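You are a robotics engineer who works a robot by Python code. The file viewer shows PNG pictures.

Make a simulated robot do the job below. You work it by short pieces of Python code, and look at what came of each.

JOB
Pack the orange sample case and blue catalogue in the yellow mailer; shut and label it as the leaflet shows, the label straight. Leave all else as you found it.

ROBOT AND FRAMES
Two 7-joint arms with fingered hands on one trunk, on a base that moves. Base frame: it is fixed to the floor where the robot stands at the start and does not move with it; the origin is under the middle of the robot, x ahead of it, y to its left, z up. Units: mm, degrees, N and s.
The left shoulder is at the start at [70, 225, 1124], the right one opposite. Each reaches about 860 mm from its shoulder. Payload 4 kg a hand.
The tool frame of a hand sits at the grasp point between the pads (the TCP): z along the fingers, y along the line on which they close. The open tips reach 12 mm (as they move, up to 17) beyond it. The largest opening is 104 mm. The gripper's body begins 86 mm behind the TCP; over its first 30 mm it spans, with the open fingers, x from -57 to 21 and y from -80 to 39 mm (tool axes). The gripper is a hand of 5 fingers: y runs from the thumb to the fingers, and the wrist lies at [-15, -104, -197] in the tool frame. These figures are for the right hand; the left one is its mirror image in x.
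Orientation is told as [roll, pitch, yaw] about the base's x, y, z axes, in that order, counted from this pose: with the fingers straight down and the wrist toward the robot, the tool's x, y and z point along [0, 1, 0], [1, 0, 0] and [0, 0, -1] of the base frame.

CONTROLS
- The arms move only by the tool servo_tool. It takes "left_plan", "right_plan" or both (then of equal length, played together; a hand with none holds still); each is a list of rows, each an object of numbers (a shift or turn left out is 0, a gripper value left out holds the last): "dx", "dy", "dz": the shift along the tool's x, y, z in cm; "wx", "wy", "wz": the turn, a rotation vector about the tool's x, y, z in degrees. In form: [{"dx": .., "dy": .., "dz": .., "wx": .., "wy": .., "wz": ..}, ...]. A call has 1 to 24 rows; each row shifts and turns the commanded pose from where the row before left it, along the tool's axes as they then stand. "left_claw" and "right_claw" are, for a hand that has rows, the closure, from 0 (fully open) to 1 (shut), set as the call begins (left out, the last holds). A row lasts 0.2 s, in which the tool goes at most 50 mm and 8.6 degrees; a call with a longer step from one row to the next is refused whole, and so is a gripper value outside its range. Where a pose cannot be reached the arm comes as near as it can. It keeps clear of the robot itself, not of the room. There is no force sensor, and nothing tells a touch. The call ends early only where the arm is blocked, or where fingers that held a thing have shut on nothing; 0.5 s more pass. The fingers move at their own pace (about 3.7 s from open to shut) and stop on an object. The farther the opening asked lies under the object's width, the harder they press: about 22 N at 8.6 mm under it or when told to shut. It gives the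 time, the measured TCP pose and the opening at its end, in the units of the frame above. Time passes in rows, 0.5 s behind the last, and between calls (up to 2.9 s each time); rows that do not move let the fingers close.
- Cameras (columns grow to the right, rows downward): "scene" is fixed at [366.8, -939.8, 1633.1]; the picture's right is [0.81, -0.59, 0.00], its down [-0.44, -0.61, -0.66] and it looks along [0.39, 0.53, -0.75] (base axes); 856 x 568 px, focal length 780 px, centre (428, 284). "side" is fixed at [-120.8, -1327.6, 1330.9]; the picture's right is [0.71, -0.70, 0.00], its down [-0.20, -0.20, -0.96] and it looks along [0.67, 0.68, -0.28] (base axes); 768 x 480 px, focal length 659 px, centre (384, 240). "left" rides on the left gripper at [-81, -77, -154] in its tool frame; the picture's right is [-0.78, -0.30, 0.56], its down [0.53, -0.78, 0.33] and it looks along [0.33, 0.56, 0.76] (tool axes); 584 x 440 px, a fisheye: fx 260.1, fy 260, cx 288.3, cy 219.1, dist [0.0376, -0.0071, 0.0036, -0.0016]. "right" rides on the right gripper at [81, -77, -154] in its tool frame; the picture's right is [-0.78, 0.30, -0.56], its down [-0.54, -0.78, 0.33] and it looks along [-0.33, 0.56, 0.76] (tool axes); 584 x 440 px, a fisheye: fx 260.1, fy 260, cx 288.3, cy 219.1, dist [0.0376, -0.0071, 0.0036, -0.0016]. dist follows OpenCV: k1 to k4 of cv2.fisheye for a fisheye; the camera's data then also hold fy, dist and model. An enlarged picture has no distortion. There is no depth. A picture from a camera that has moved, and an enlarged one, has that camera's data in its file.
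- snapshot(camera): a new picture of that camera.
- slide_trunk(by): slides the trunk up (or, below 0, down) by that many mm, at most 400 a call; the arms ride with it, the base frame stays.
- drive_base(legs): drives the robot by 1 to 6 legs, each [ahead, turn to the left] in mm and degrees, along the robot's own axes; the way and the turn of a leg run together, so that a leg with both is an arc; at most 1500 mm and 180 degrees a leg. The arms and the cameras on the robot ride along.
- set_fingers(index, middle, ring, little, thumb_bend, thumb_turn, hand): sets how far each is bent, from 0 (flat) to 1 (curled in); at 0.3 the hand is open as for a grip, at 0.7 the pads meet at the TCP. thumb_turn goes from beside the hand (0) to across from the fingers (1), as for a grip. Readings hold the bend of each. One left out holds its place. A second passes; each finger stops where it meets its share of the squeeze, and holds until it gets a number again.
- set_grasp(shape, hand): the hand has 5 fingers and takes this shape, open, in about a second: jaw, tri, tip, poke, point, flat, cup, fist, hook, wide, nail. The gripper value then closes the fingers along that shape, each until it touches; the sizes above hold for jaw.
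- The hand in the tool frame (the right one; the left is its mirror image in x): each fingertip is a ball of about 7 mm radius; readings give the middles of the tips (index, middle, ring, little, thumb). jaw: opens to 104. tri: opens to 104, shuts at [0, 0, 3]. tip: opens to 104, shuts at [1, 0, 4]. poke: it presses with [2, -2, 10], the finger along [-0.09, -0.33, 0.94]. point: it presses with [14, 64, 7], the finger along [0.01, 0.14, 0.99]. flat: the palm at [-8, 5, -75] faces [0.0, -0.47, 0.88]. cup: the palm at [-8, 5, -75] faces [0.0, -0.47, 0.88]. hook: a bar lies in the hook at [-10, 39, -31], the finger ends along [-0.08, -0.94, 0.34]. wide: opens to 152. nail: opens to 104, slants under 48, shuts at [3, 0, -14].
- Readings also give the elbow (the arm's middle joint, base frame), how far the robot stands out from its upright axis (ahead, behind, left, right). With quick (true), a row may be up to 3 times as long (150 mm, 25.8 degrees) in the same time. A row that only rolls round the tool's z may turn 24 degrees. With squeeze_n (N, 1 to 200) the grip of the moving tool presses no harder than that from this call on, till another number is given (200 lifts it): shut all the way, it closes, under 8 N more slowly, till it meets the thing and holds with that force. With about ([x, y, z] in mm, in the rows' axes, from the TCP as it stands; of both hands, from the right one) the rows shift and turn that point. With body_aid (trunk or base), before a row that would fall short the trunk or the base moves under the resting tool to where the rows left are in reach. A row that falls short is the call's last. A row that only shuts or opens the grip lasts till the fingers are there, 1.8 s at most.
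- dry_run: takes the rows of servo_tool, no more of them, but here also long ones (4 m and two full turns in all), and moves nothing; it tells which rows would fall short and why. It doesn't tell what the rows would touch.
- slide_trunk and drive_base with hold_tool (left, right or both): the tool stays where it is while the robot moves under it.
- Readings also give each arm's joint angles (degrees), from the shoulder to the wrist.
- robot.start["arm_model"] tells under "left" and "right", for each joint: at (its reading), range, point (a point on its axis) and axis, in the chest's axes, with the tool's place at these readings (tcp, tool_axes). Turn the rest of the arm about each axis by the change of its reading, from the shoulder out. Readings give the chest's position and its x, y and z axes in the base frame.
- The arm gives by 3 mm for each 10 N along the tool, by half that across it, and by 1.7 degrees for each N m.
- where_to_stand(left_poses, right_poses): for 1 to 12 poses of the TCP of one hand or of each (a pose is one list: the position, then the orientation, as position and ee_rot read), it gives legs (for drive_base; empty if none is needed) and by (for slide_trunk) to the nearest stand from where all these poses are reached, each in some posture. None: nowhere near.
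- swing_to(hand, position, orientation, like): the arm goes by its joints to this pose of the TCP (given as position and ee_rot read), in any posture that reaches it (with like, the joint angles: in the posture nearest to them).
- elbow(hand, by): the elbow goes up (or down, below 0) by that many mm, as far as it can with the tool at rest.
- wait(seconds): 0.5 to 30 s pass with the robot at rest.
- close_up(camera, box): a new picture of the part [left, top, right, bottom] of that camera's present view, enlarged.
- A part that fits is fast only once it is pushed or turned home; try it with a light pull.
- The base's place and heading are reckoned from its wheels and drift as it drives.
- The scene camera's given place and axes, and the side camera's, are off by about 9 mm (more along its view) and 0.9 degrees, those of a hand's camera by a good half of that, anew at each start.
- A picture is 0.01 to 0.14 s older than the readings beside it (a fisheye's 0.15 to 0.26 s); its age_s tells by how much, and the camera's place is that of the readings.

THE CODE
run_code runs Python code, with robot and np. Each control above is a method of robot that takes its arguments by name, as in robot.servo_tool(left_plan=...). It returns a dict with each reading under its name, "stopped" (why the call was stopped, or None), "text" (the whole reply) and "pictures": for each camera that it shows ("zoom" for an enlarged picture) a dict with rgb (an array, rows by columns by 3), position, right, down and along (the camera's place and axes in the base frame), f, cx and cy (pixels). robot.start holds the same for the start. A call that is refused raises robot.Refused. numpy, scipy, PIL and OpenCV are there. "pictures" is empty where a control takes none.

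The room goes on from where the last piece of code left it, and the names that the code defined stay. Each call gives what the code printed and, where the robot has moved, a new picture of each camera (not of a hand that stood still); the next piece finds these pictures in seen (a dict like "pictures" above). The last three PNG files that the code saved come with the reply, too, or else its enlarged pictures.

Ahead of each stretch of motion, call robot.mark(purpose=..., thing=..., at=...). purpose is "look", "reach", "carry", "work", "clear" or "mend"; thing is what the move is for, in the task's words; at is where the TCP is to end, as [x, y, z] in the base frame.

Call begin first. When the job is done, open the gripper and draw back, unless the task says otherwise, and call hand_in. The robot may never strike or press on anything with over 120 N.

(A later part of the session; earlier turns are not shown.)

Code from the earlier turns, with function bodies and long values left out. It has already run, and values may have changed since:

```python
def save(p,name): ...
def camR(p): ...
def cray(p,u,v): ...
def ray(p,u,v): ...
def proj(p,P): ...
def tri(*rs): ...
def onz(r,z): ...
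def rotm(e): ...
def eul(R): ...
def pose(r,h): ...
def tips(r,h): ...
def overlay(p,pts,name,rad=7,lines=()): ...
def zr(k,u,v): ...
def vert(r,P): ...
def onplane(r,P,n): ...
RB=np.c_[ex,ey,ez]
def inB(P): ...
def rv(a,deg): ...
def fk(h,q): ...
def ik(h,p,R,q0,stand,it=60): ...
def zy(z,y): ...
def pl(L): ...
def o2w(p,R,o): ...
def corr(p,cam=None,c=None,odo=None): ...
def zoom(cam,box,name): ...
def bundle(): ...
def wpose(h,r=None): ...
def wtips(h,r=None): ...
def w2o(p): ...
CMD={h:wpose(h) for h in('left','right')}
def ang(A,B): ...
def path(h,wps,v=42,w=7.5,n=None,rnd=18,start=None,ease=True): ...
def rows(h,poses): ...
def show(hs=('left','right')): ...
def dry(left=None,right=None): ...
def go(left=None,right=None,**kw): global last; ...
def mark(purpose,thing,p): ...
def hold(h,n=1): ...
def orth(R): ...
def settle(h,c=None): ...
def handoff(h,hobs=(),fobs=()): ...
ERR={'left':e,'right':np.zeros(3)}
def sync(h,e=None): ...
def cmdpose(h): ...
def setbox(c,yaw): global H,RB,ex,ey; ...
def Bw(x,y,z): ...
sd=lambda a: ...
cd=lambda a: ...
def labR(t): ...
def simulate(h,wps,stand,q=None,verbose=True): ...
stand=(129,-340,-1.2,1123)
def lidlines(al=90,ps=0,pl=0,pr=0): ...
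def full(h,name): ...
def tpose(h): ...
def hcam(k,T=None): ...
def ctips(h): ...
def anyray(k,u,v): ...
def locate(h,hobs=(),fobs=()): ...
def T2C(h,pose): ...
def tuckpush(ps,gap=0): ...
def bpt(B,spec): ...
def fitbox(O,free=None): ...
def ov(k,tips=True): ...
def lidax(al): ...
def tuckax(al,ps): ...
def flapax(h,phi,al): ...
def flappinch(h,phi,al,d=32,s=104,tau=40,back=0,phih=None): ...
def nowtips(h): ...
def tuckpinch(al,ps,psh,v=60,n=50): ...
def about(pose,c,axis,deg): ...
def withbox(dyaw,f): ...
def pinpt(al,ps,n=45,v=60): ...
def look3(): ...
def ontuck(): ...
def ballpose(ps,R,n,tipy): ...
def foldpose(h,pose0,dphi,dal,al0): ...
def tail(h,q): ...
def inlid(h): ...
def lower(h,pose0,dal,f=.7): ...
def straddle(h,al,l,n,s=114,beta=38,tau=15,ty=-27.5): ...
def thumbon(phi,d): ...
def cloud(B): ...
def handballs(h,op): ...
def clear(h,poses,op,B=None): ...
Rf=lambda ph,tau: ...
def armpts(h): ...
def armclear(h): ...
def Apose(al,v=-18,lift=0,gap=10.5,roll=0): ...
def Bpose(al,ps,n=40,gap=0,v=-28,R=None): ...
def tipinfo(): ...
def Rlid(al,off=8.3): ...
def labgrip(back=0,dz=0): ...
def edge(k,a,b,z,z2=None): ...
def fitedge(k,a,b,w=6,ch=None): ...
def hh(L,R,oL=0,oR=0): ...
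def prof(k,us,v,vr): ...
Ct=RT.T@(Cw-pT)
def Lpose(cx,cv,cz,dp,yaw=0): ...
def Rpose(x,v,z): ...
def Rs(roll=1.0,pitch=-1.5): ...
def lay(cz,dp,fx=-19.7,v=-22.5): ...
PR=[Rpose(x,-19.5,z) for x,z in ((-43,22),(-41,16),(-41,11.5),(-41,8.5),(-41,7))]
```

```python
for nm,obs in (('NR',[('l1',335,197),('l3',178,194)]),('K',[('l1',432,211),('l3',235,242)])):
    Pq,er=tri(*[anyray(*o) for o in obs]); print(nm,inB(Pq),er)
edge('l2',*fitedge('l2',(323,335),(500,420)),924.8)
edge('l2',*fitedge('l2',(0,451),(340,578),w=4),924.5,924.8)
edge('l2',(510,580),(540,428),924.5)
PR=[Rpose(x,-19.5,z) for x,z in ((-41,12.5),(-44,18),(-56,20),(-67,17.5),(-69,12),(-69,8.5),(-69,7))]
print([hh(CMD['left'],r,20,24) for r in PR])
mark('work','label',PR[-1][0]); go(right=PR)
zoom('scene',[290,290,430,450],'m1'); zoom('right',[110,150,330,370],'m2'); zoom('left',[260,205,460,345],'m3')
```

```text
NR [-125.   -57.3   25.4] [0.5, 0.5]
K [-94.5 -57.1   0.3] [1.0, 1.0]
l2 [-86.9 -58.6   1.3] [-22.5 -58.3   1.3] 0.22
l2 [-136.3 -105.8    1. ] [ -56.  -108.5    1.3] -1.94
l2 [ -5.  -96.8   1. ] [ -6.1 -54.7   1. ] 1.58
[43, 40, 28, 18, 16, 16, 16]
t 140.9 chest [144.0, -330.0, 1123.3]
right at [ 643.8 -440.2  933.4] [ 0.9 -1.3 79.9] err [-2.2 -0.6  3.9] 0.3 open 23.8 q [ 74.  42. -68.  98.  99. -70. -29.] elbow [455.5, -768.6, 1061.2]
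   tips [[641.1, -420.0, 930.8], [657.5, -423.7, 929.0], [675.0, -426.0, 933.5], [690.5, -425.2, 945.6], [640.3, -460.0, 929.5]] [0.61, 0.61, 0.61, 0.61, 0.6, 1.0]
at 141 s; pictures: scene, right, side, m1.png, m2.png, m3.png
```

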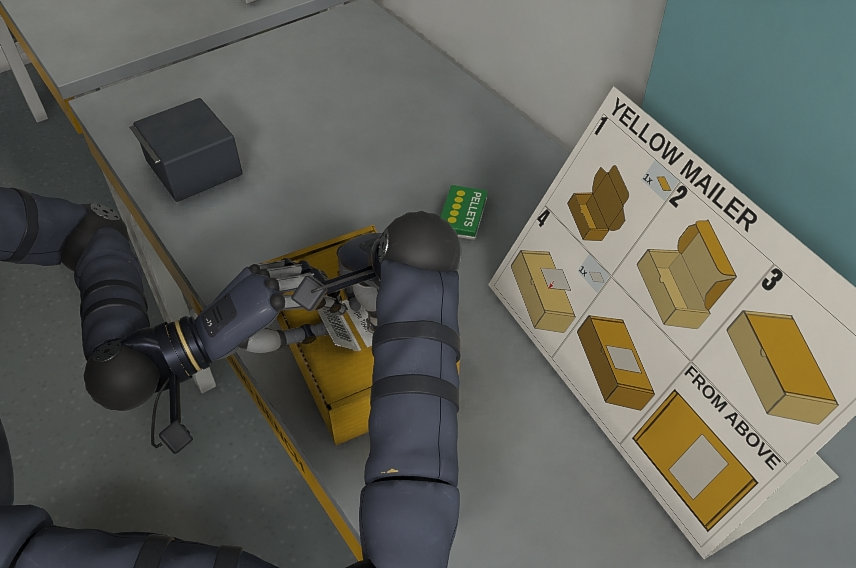

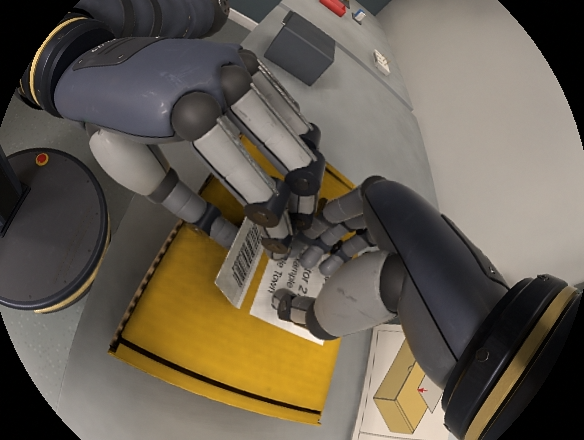

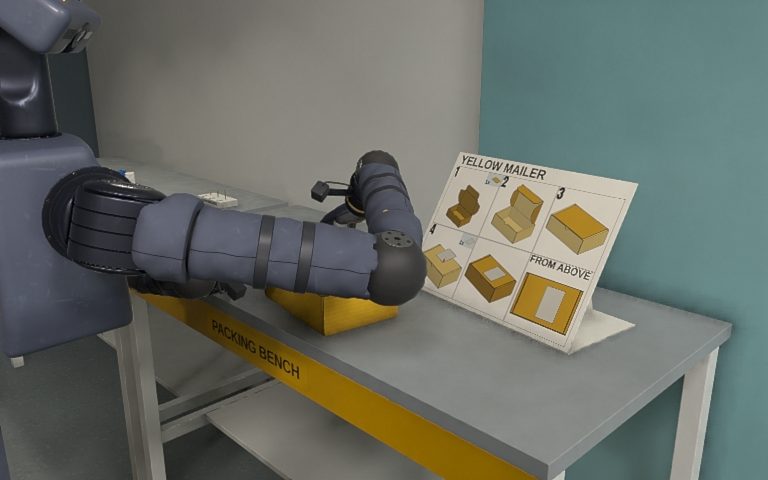

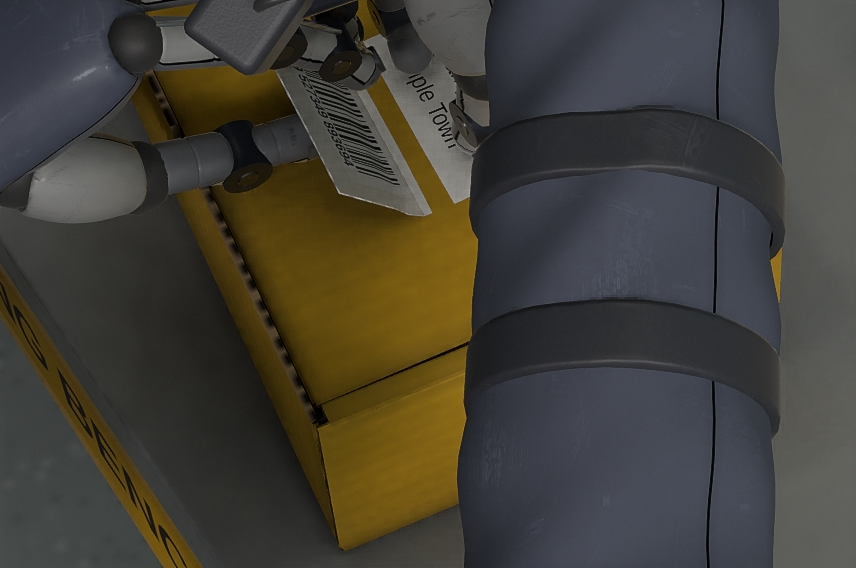

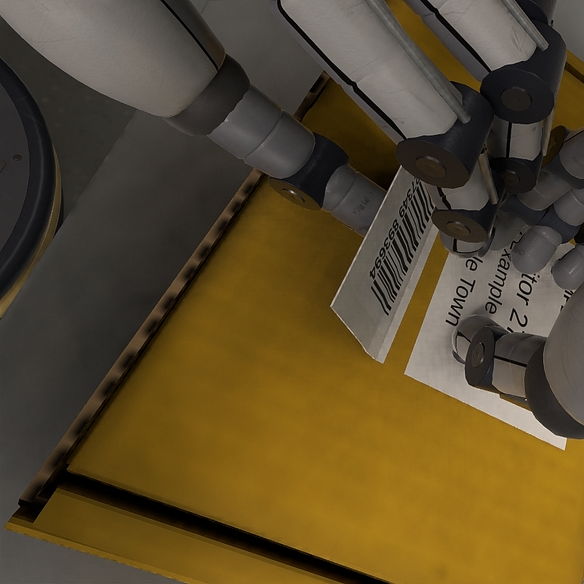

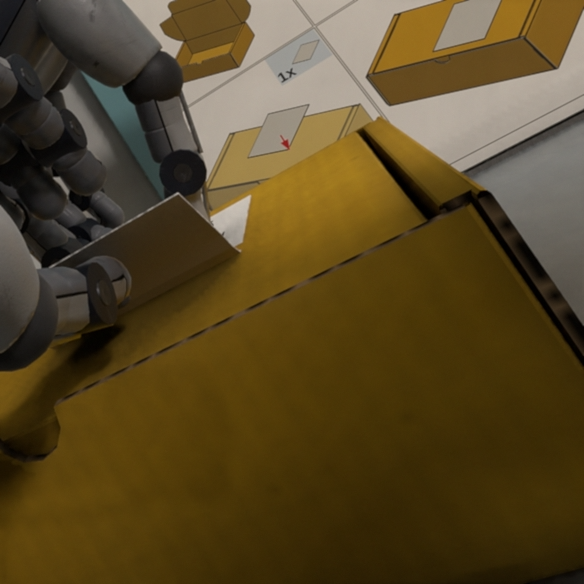

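```python
pT,RT=tpose('left'); O0=pT+RT@(Ct+np.array([0,-7.2,-.6])); print(inB(O0))
pL,RL_=CMD['left']
def roll(th,dx,dz):
    Qq=rv(RB[:,1],th); return (O0+RB@np.array([dx,0,dz])+Qq@(pT-O0)-ERR['left'],Qq@RL_)
PL=[roll(*x) for x in ((3,-.8,-.4),(9.5,-2.4,-1.2),(17,-4.2,-2),(24.5,-6,-2.8),(32,-8.2,-3.5),(36,-11,-3.5))]
print(clear('left',PL,20),[hh(l,CMD['right'],20,24) for l in PL]); t=dry(left=PL)
if 'every row' in t and min(hh(l,CMD['right'],20,24) for l in PL)>=5:
    mark('clear','label',PL[-1][0]); go(left=PL); armclear('left')
    zoom('scene',[290,290,430,450],'n1'); zoom('right',[150,180,300,330],'n2'); zoom('left',[250,215,400,345],'n3')
```

```text
[-121.5  -22.5   15.8]
[7, 6, 6, 5, 4, 4] [15, 14, 11, 8, 4, 3]
every row is in reach
left fingertips at the last pose, as now bent (base frame): [[628.0, -433.0, 949.0], [631.0, -417.0, 949.0], [632.0, -401.0, 952.0], [632.0, -384.0, 964.0], [596.0, -422.0, 935.0]]
at 141 s; pictures: scene, side
```

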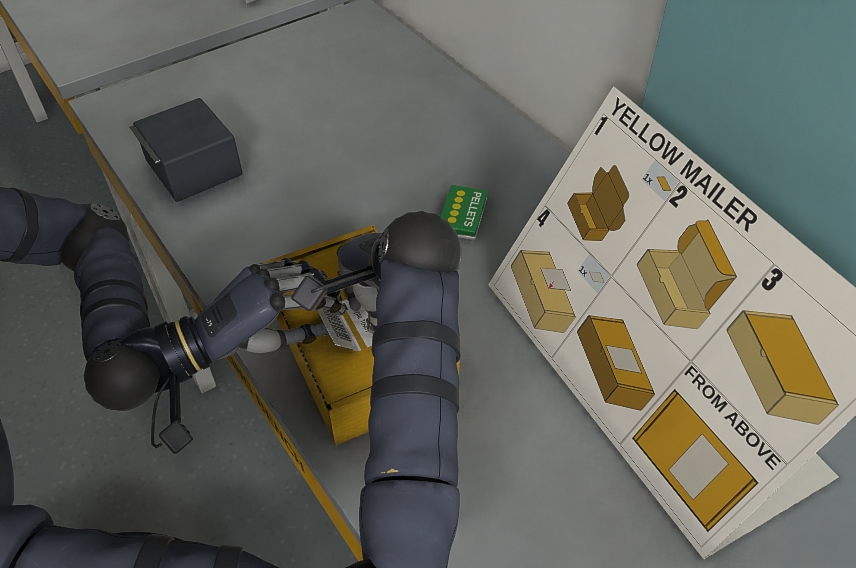

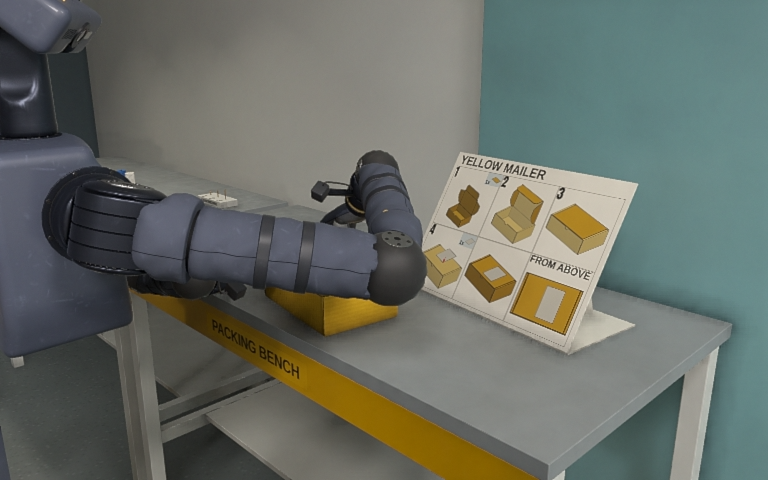

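```python
PL=[roll(*x) for x in ((3,-.9,-.5),(9.5,-2.8,-1.6),(17,-5.0,-2.8),(23.5,-7.5,-4),(26.5,-11.5,-4.3))]
print(clear('left',PL,20),[hh(l,CMD['right'],20,24) for l in PL]); t=dry(left=PL)
if 'every row' in t and min(hh(l,CMD['right'],20,24) for l in PL)>=6:
    mark('clear','label',PL[-1][0]); go(left=PL); armclear('left')
    zoom('scene',[290,290,430,450],'n1'); zoom('right',[150,180,300,330],'n2'); zoom('left',[250,215,400,345],'n3')
```

```text
[7, 6, 5, 4, 3] [15, 14, 12, 10, 12]
every row is in reach
left fingertips at the last pose, as now bent (base frame): [[625.0, -433.0, 953.0], [628.0, -416.0, 953.0], [629.0, -400.0, 956.0], [627.0, -383.0, 967.0], [596.0, -422.0, 934.0]]
t 142.5 chest [143.7, -329.9, 1123.1]
left at [ 592.6 -433.2  948.8] [ -0.6 -33.6 -10.3] err [-1.3 -0.3  1.4] 0.3 open 19.2 q [  45.    4.  -71.  123.  -20. -102.   59.] elbow [456.9, -111.8, 897.4]
   tips [[607.0, -442.8, 955.4], [610.2, -425.0, 954.7], [611.0, -409.1, 958.0], [609.0, -392.8, 968.4], [580.1, -430.7, 937.0]] [0.62, 0.63, 0.63, 0.63, 0.62, 1.0]
left elbow [ 442. -118.  895.] wrist [ 403. -382. 1054.] axis to printer/table/box [151, 92, 178]
at 143 s; pictures: scene, left, side, n1.png, n2.png, n3.png
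```

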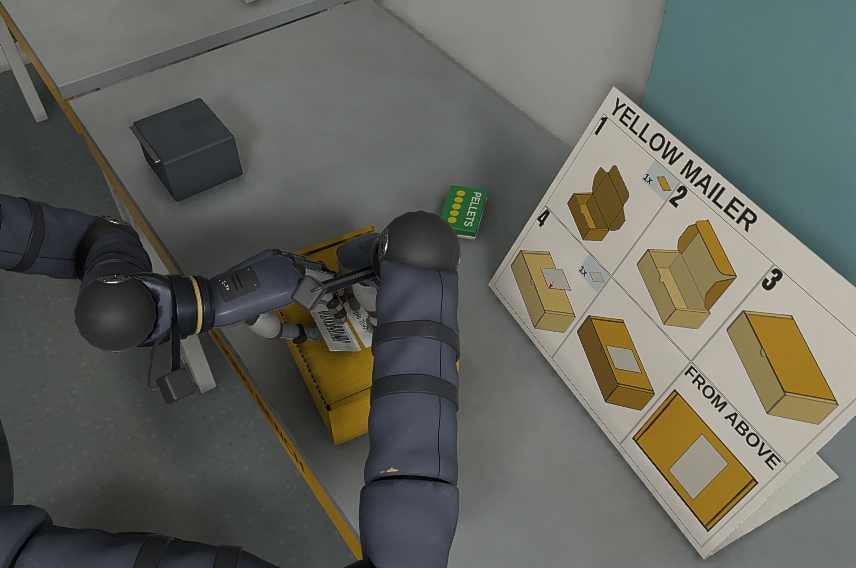

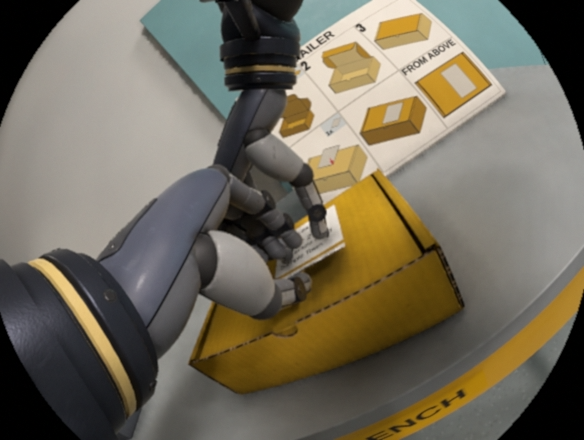

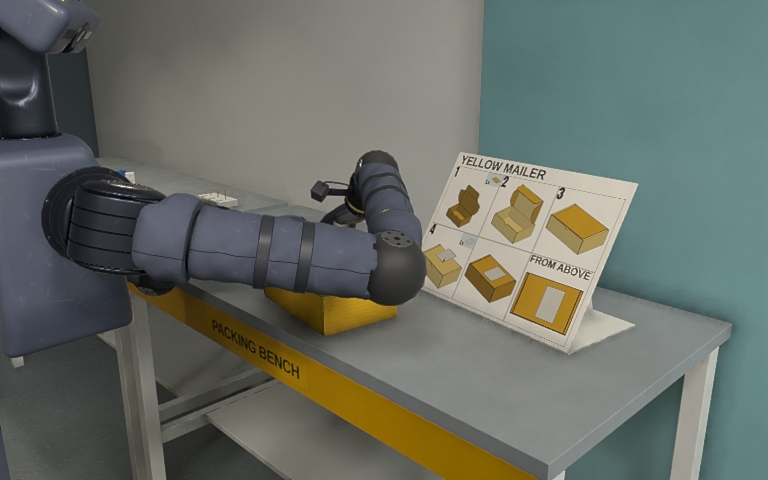

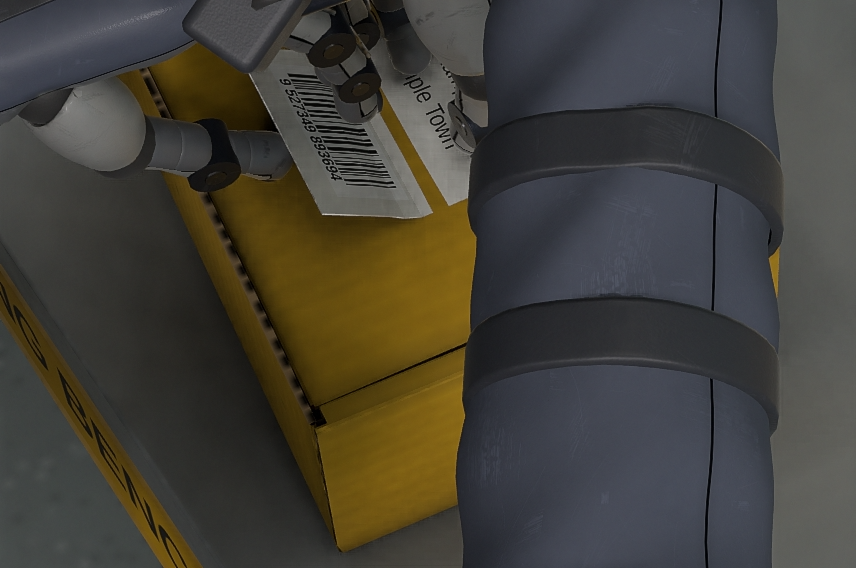

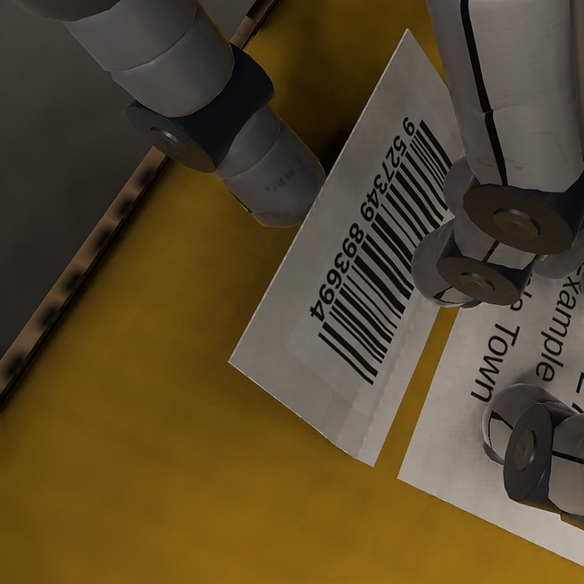

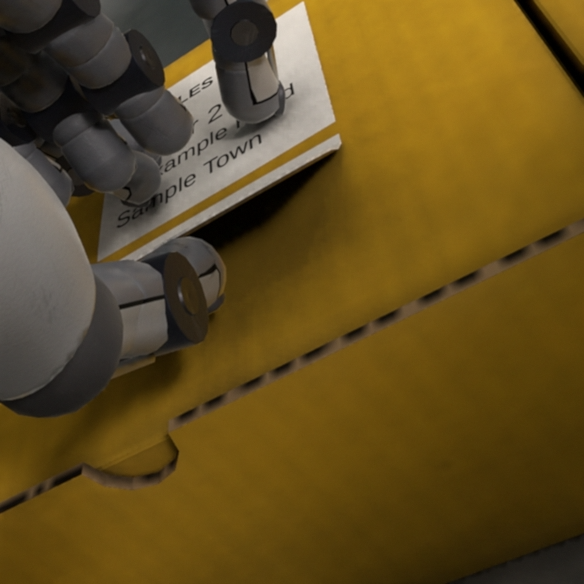

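```python
PL=[roll(*x) for x in ((29,-14,-4.3),(32,-19,-4.3),(33,-26,-3))]
print(clear('left',PL,20),[hh(l,CMD['right'],20,24) for l in PL]); t=dry(left=PL)
if 'every row' in t:
    mark('clear','label',PL[-1][0]); go(left=PL); armclear('left')
    zoom('scene',[290,290,430,450],'o1'); zoom('right',[150,180,300,330],'o2'); zoom('left',[250,195,400,325],'o3')
```

```text
[3, 3, 5] [12, 15, 19]
every row is in reach
left fingertips at the last pose, as now bent (base frame): [[613.0, -431.0, 951.0], [616.0, -414.0, 951.0], [617.0, -398.0, 954.0], [616.0, -381.0, 966.0], [583.0, -419.0, 936.0]]
t 143.6 chest [143.4, -331.2, 1123.3]
left at [ 581.  -431.5  946.9] [ -0.6 -27.1 -10.2] err [ 0.1 -0.9 -0.3] 0.2 open 17.1 q [  45.    1.  -67.  124.  -14. -107.   56.] elbow [458.6, -121.9, 895.6]
   tips [[596.0, -441.3, 951.6], [599.1, -423.5, 950.9], [600.3, -407.6, 954.5], [599.4, -391.6, 965.3], [567.3, -428.8, 936.6]] [0.62, 0.63, 0.63, 0.63, 0.64, 1.0]
left elbow [ 441. -134.  895.] wrist [ 403. -384. 1076.] axis to printer/table/box [163, 93, 178]
at 144 s; pictures: scene, left, side, o1.png, o2.png, o3.png
```

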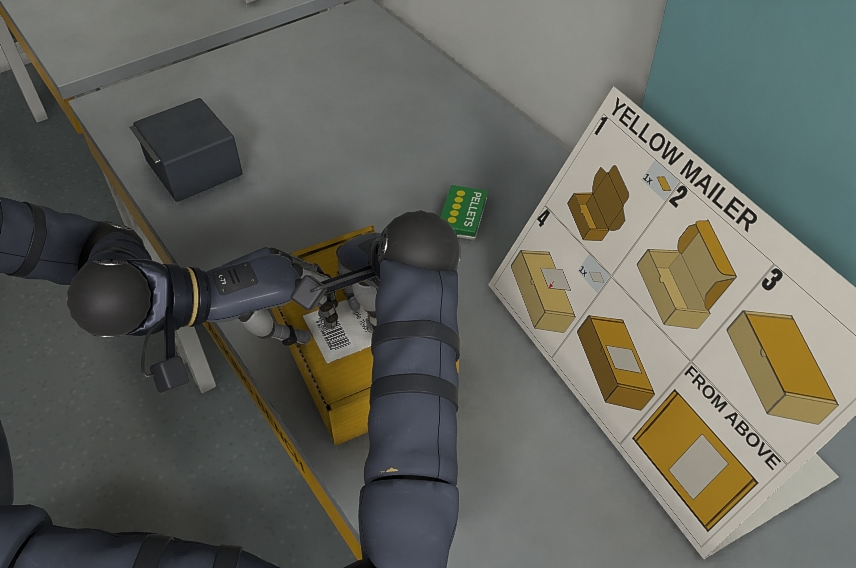

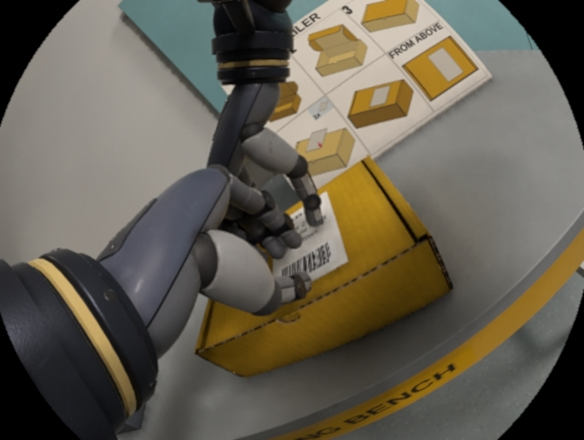

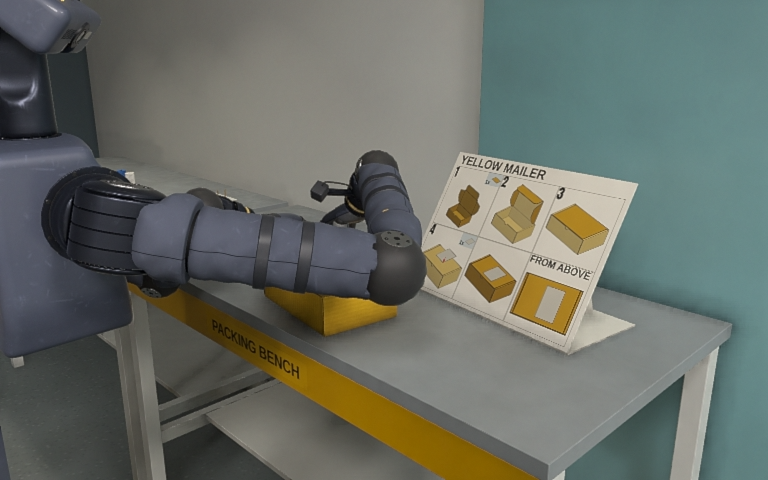

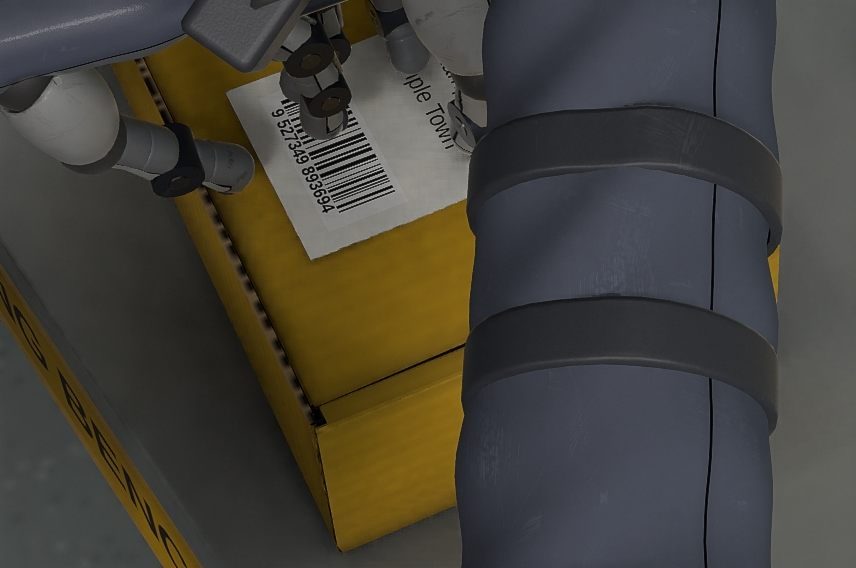

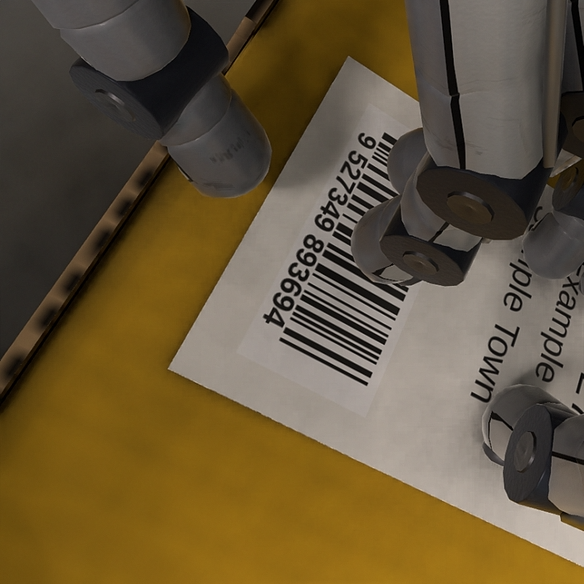

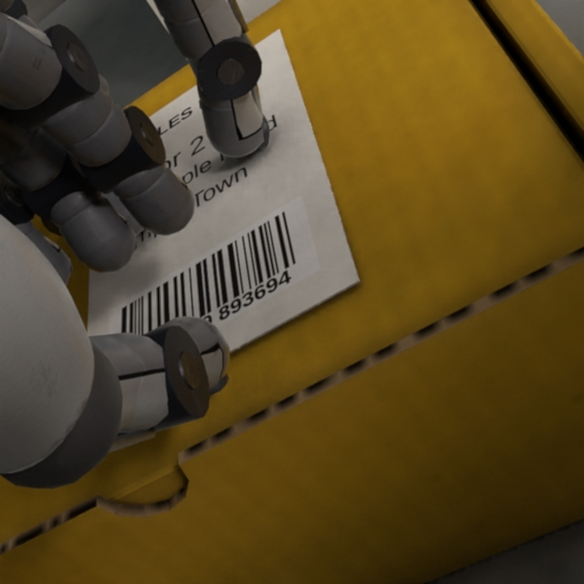

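```python
zoom('scene',[240,215,400,300],'o4')
nr,nl=inB(onz(anyray('o1',310,259),922.5)),inB(onz(anyray('o1',226,91),922.5)); print(nr,nl,inB(onz(anyray('o1',317,428),924.2)))
pL,RL_=CMD['left']
Lw=[(pL+RB@np.array([-10,12,22]),RL_),(pL+RB@np.array([-12,85,55]),RL_),(np.array([655,-185,1060.]),rv([0,0,1],-3)@RL_)]
simulate('left',Lw,stand)
PL=path('left',Lw,v=40,rnd=14)
vc=(nr[1]+nl[1])/2
def pat(a,b,zc,zp):
    "from the pressed spot a to a press at b"
    a=np.array(a,float);b=np.array(b,float)
    return [Rpose(*(a+[-1,0]),13),Rpose(*(a+(b-a)*.2),18.5),Rpose(*(a+(b-a)*.8),18.5),Rpose(*(b+[-1,0]),zc+1.5),Rpose(*b,zp),Rpose(*b,zp)]
spots=[(-69,-19.5),(-120,vc+12)]
PR=[CMD['right']]*3+pat(spots[0],spots[1],10.5,5.5)
n=max(len(PL),len(PR)); PL+=[PL[-1]]*(n-len(PL)); PR=[CMD['right']]*(n-len(PR))+PR
print(n,clear('left',PL,50),[hh(l,r,min(104,20+6*i),24) for i,(l,r) in enumerate(zip(PL,PR))]); t=dry(left=PL,right=PR)
```

```text
[-135.9  -57.4   -1. ] [-135.5   18.6   -1. ] [-157.2 -117.2    0.7]
   left [ 573. -417.  969.] e 0 [  46.    1.  -64.  128.  -13. -111.   53.] elb [ 446. -135.  899.] wr [ 396. -369. 1097.]
   left [ 584. -345. 1002.] e 0 [  46.    9.  -53.  137.   -4. -113.   47.] elb [449. -88. 904.] wr [ 407. -296. 1130.]
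   left [ 655. -185. 1060.] e 0 [ 44.  28. -17. 134.  30. -99.  30.] elb [425.  31. 927.] wr [ 481. -127. 1188.]
10 [11, 28, 42, 55, 65, 76, 96, 123, 145, 156] [19, 25, 31, 49, 73, 99, 124, 159, 186, 198]
every row is in reach
left fingertips at the last pose, as now bent (base frame): [[686.0, -186.0, 1064.0], [690.0, -169.0, 1063.0], [691.0, -153.0, 1067.0], [692.0, -137.0, 1078.0], [657.0, -173.0, 1049.0]]
right fingertips at the last pose, as now bent (base frame): [[610.0, -390.0, 925.0], [627.0, -393.0, 925.0], [644.0, -395.0, 928.0], [659.0, -396.0, 940.0], [610.0, -429.0, 925.0]]
at 144 s; pictures: scene, side, o4.png
```

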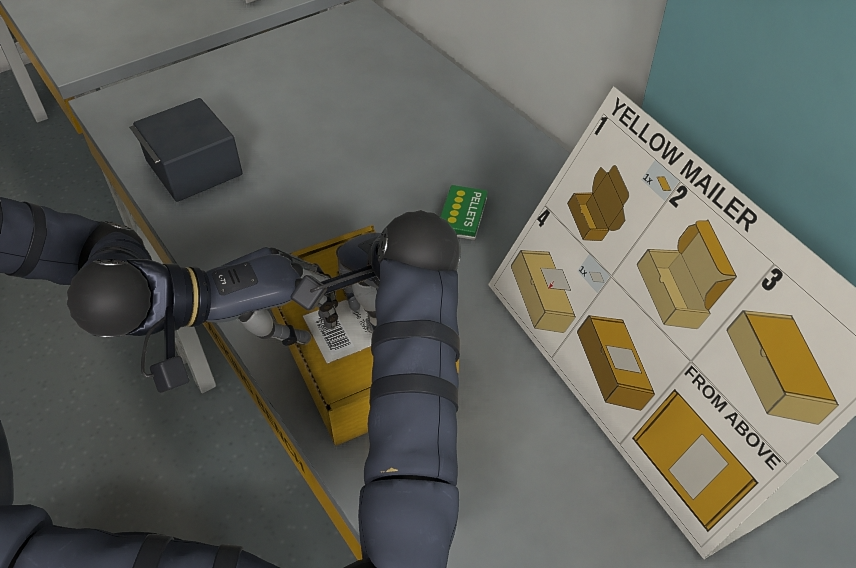

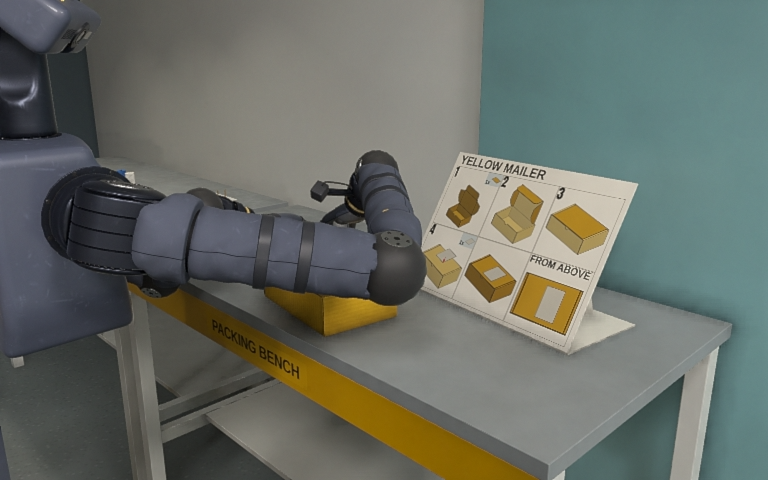

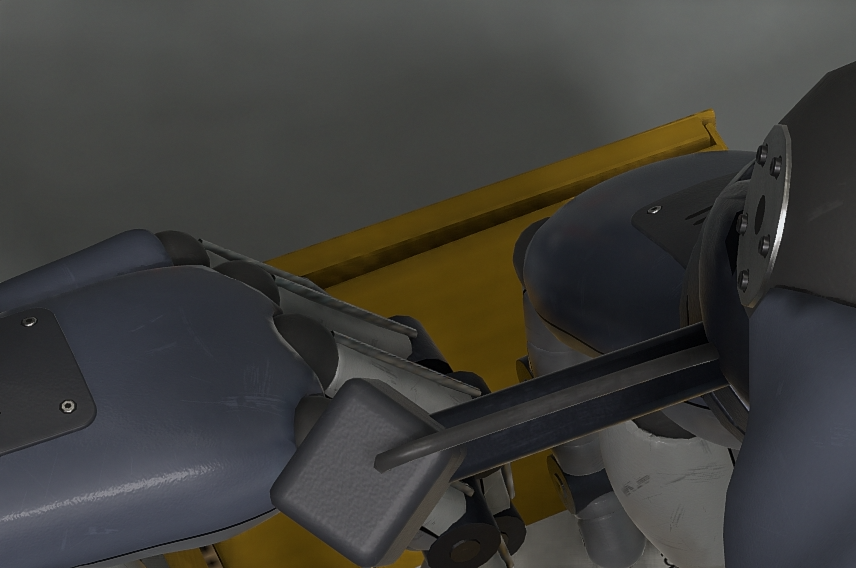

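```python
PL=path('left',Lw,v=40,rnd=14)
mark('clear','label',PL[-1][0]); go(left=PL,left_claw=0); armclear('left')
PR=pat(spots[0],spots[1],10.5,5.5)[:-1]
mark('work','label',PR[-1][0]); go(right=PR)
zoom('scene',[240,215,480,455],'p1'); zoom('right',[150,170,380,400],'p2')
```

```text
t 146.7 chest [144.6, -329.7, 1124.0]
left at [ 657.9 -185.4 1059.7] [ -0.5 -27.1 -13.3] err [ 2.9 -0.4 -0.3] 0.2 open 98.6 q [ 46.  32. -20. 134.  31. -96.  33.] elbow [440.1, 57.9, 938.9]
   tips [[708.4, -203.2, 1082.4], [713.6, -186.8, 1083.2], [716.1, -170.4, 1085.2], [708.6, -153.1, 1103.2], [607.2, -173.0, 1030.5]] [0.3, 0.3, 0.3, 0.31, 0.33, 0.98]
left elbow [423.  50. 939.] wrist [ 484. -126. 1187.] axis to printer/table/box [117, 136, 310]
t 148.1 chest [144.7, -330.0, 1123.5]
right at [ 597.2 -419.4  933.2] [ 0.8 -1.3 79.9] err [-0.7 -0.5  5.2] 0.3 open 24.4 q [ 74.  44. -70. 109.  96. -66. -20.] elbow [451.2, -777.4, 1064.3]
   tips [[594.4, -399.1, 930.6], [610.8, -402.8, 928.8], [628.4, -405.1, 933.3], [643.8, -404.4, 945.5], [593.6, -439.2, 929.3]] [0.61, 0.61, 0.61, 0.61, 0.6, 1.0]
at 148 s; pictures: scene, right, left, side, p1.png, p2.png
```

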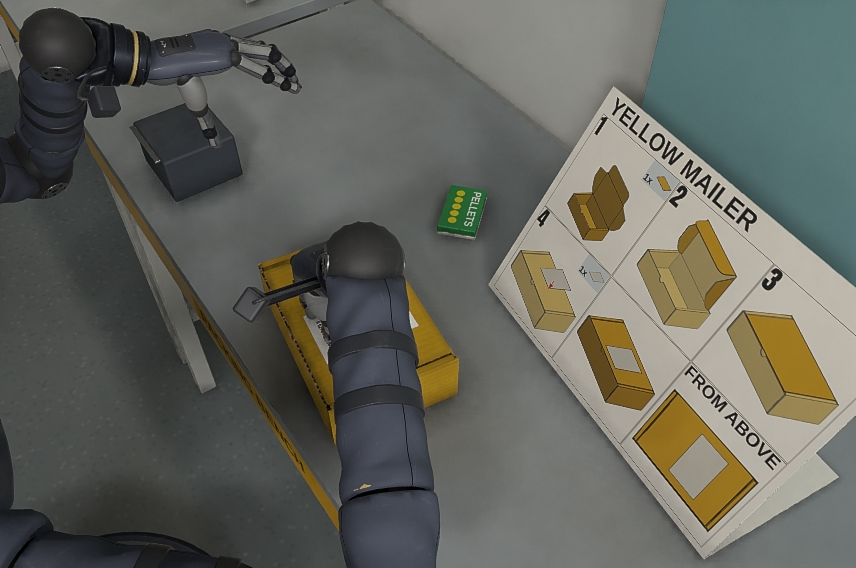

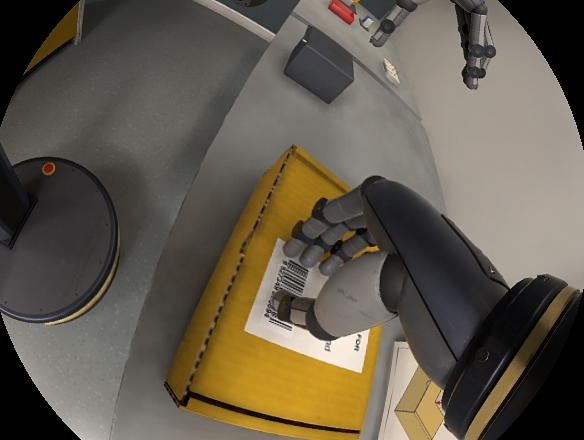

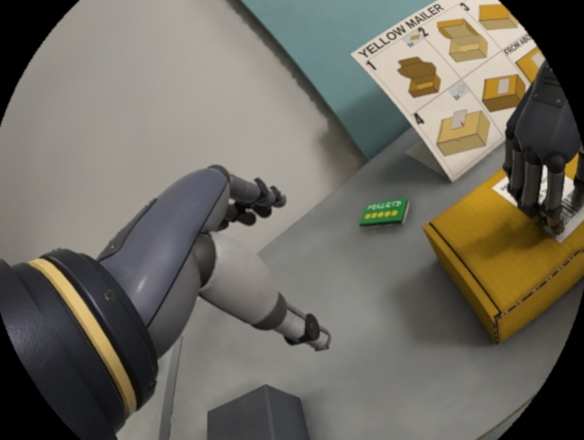

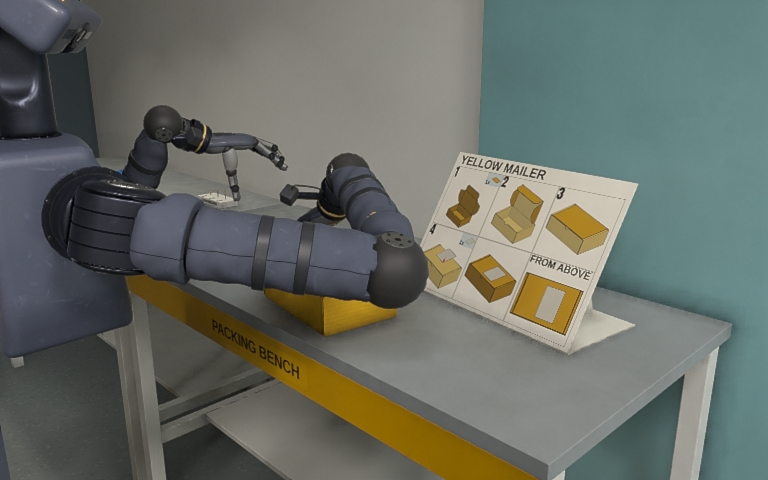

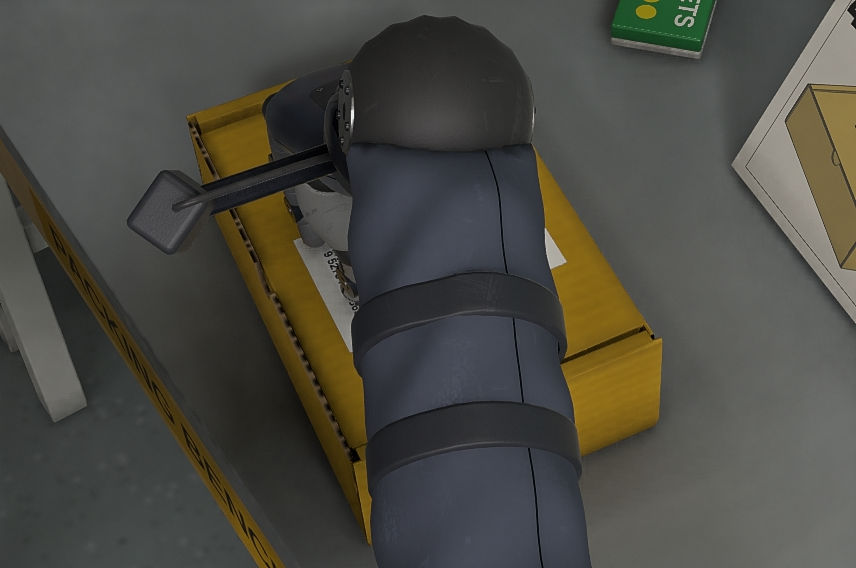

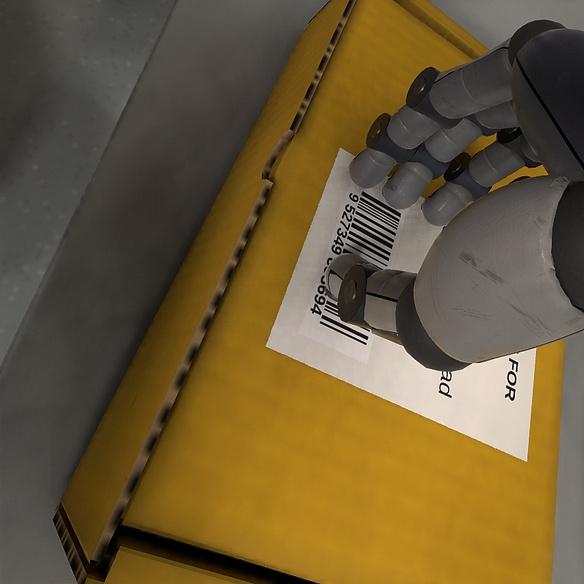

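```python
spots=[(-120,vc+12),(-123,vc-12),(-81,vc-12),(-82,vc+12),(-40,vc+12),(-38,vc-12)]
PR=[]
for a_,b_,zc,zp in zip(spots,spots[1:],(10.5,11,11,11.5,11.5),(5.8,6.6,6.6,7.6,7.6)):
    Pp=pat(a_,b_,zc,zp); Pp[-2]=Rpose(b_[0]-.3,b_[1],zp+1.2); PR+=Pp
t=dry(right=PR[:24])
if 'every row' in t:
    mark('work','label',PR[-1][0]); go(right=PR)
    zoom('right',[70,170,330,430],'q2')
```

```text
every row is in reach
right fingertips at the last pose, as now bent (base frame): [[689.0, -404.0, 927.0], [706.0, -407.0, 927.0], [723.0, -409.0, 930.0], [738.0, -409.0, 942.0], [689.0, -443.0, 927.0]]
t 154.9 chest [143.6, -329.6, 1123.1]
right at [ 673.4 -456.8  935.2] [ 0.9 -1.4 79.9] err [-1.1 -0.1  5.1] 0.2 open 24.9 q [ 75.  40. -67.  91. 101. -72. -35.] elbow [467.2, -758.5, 1062.3]
   tips [[670.6, -436.6, 932.7], [687.0, -440.2, 930.8], [704.6, -442.5, 935.3], [720.0, -441.8, 947.5], [670.1, -475.8, 932.5]] [0.61, 0.61, 0.61, 0.61, 0.6, 1.0]
at 155 s; pictures: scene, right, side, q2.png
```

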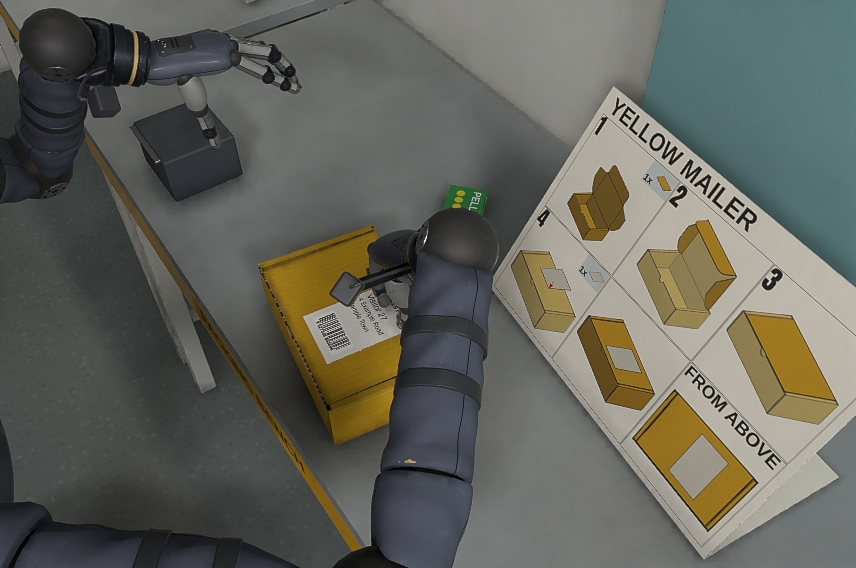

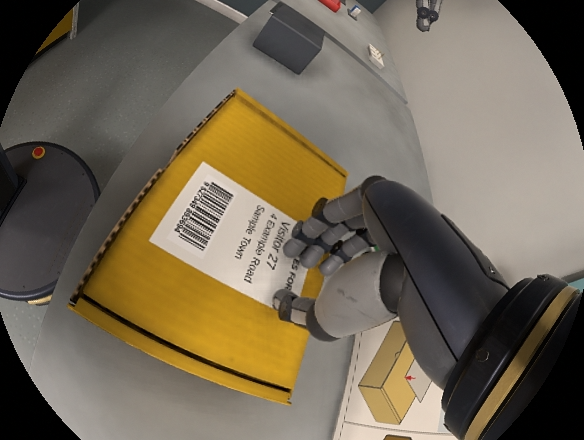

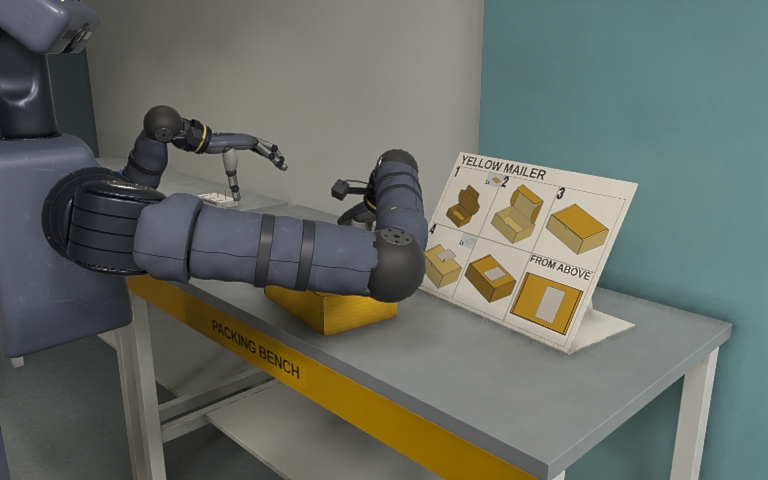

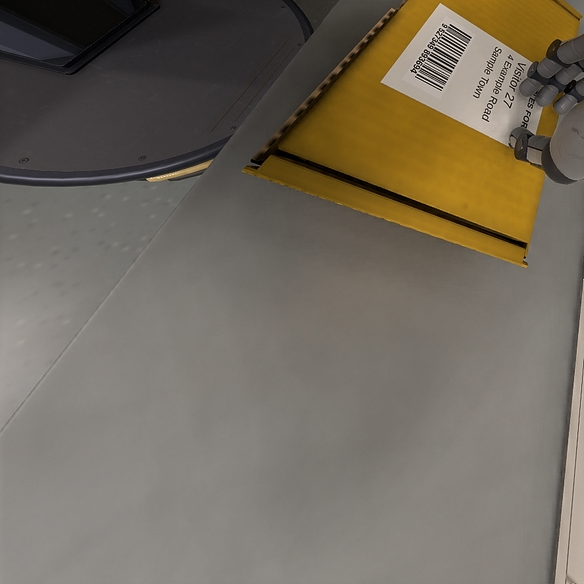

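```python
pR,RR_=CMD['right']
Rw=[(pR+[-4,-8,55],RR_),(np.array([615,-650,1060.]),rv([0,0,1],-15)@RR_)]
simulate('right',Rw,stand)
PR=[(pR+[0,0,9],RR_)]; PR+=path('right',Rw,start=PR[-1],v=42,rnd=15)
print(clear('right',PR,50)); t=dry(right=PR)
if 'every row' in t:
    mark('clear','yellow mailer',PR[-1][0]); go(right=PR,right_claw=0); armclear('right')
    zoom('scene',[245,215,475,455],'r1'); zoom('side',[255,235,410,345],'r2'); zoom('scene',[290,265,430,375],'r3')
```

```text
right [ 671. -465.  985.] e 0 [ 80.  41. -65.  91. 104. -77. -33.] elb [ 449. -773. 1084.] wr [ 670. -576. 1179.]
   right [ 615. -650. 1060.] e 0 [ 82.  67. -56.  97. 113. -85. -33.] elb [ 330. -867. 1115.] wr [ 585. -757. 1254.]
[5, 19, 46, 64, 80, 94, 115, 137, 148]
every row is in reach
right fingertips at the last pose, as now bent (base frame): [[633.0, -621.0, 1057.0], [649.0, -628.0, 1057.0], [664.0, -634.0, 1061.0], [679.0, -639.0, 1073.0], [623.0, -658.0, 1057.0]]
t 157.1 chest [143.4, -330.1, 1121.5]
right at [ 612.5 -652.8 1060.5] [ 1.1 -1.3 65. ] err [-2.5 -2.8  0.5] 0.2 open 101.7 q [ 83.  68. -57.  97. 114. -86. -33.] elbow [344.4, -859.9, 1119.2]
   tips [[631.8, -598.3, 1059.4], [647.6, -603.7, 1057.9], [662.0, -610.0, 1061.2], [675.9, -620.1, 1079.7], [587.9, -706.3, 1056.9]] [0.31, 0.3, 0.3, 0.31, 0.3, 0.97]
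right elbow [ 326. -867. 1116.] wrist [ 582. -758. 1255.] axis to printer/table/box [677, 319, 396]
at 157 s; pictures: scene, right, side, r1.png, r2.png, r3.png
```

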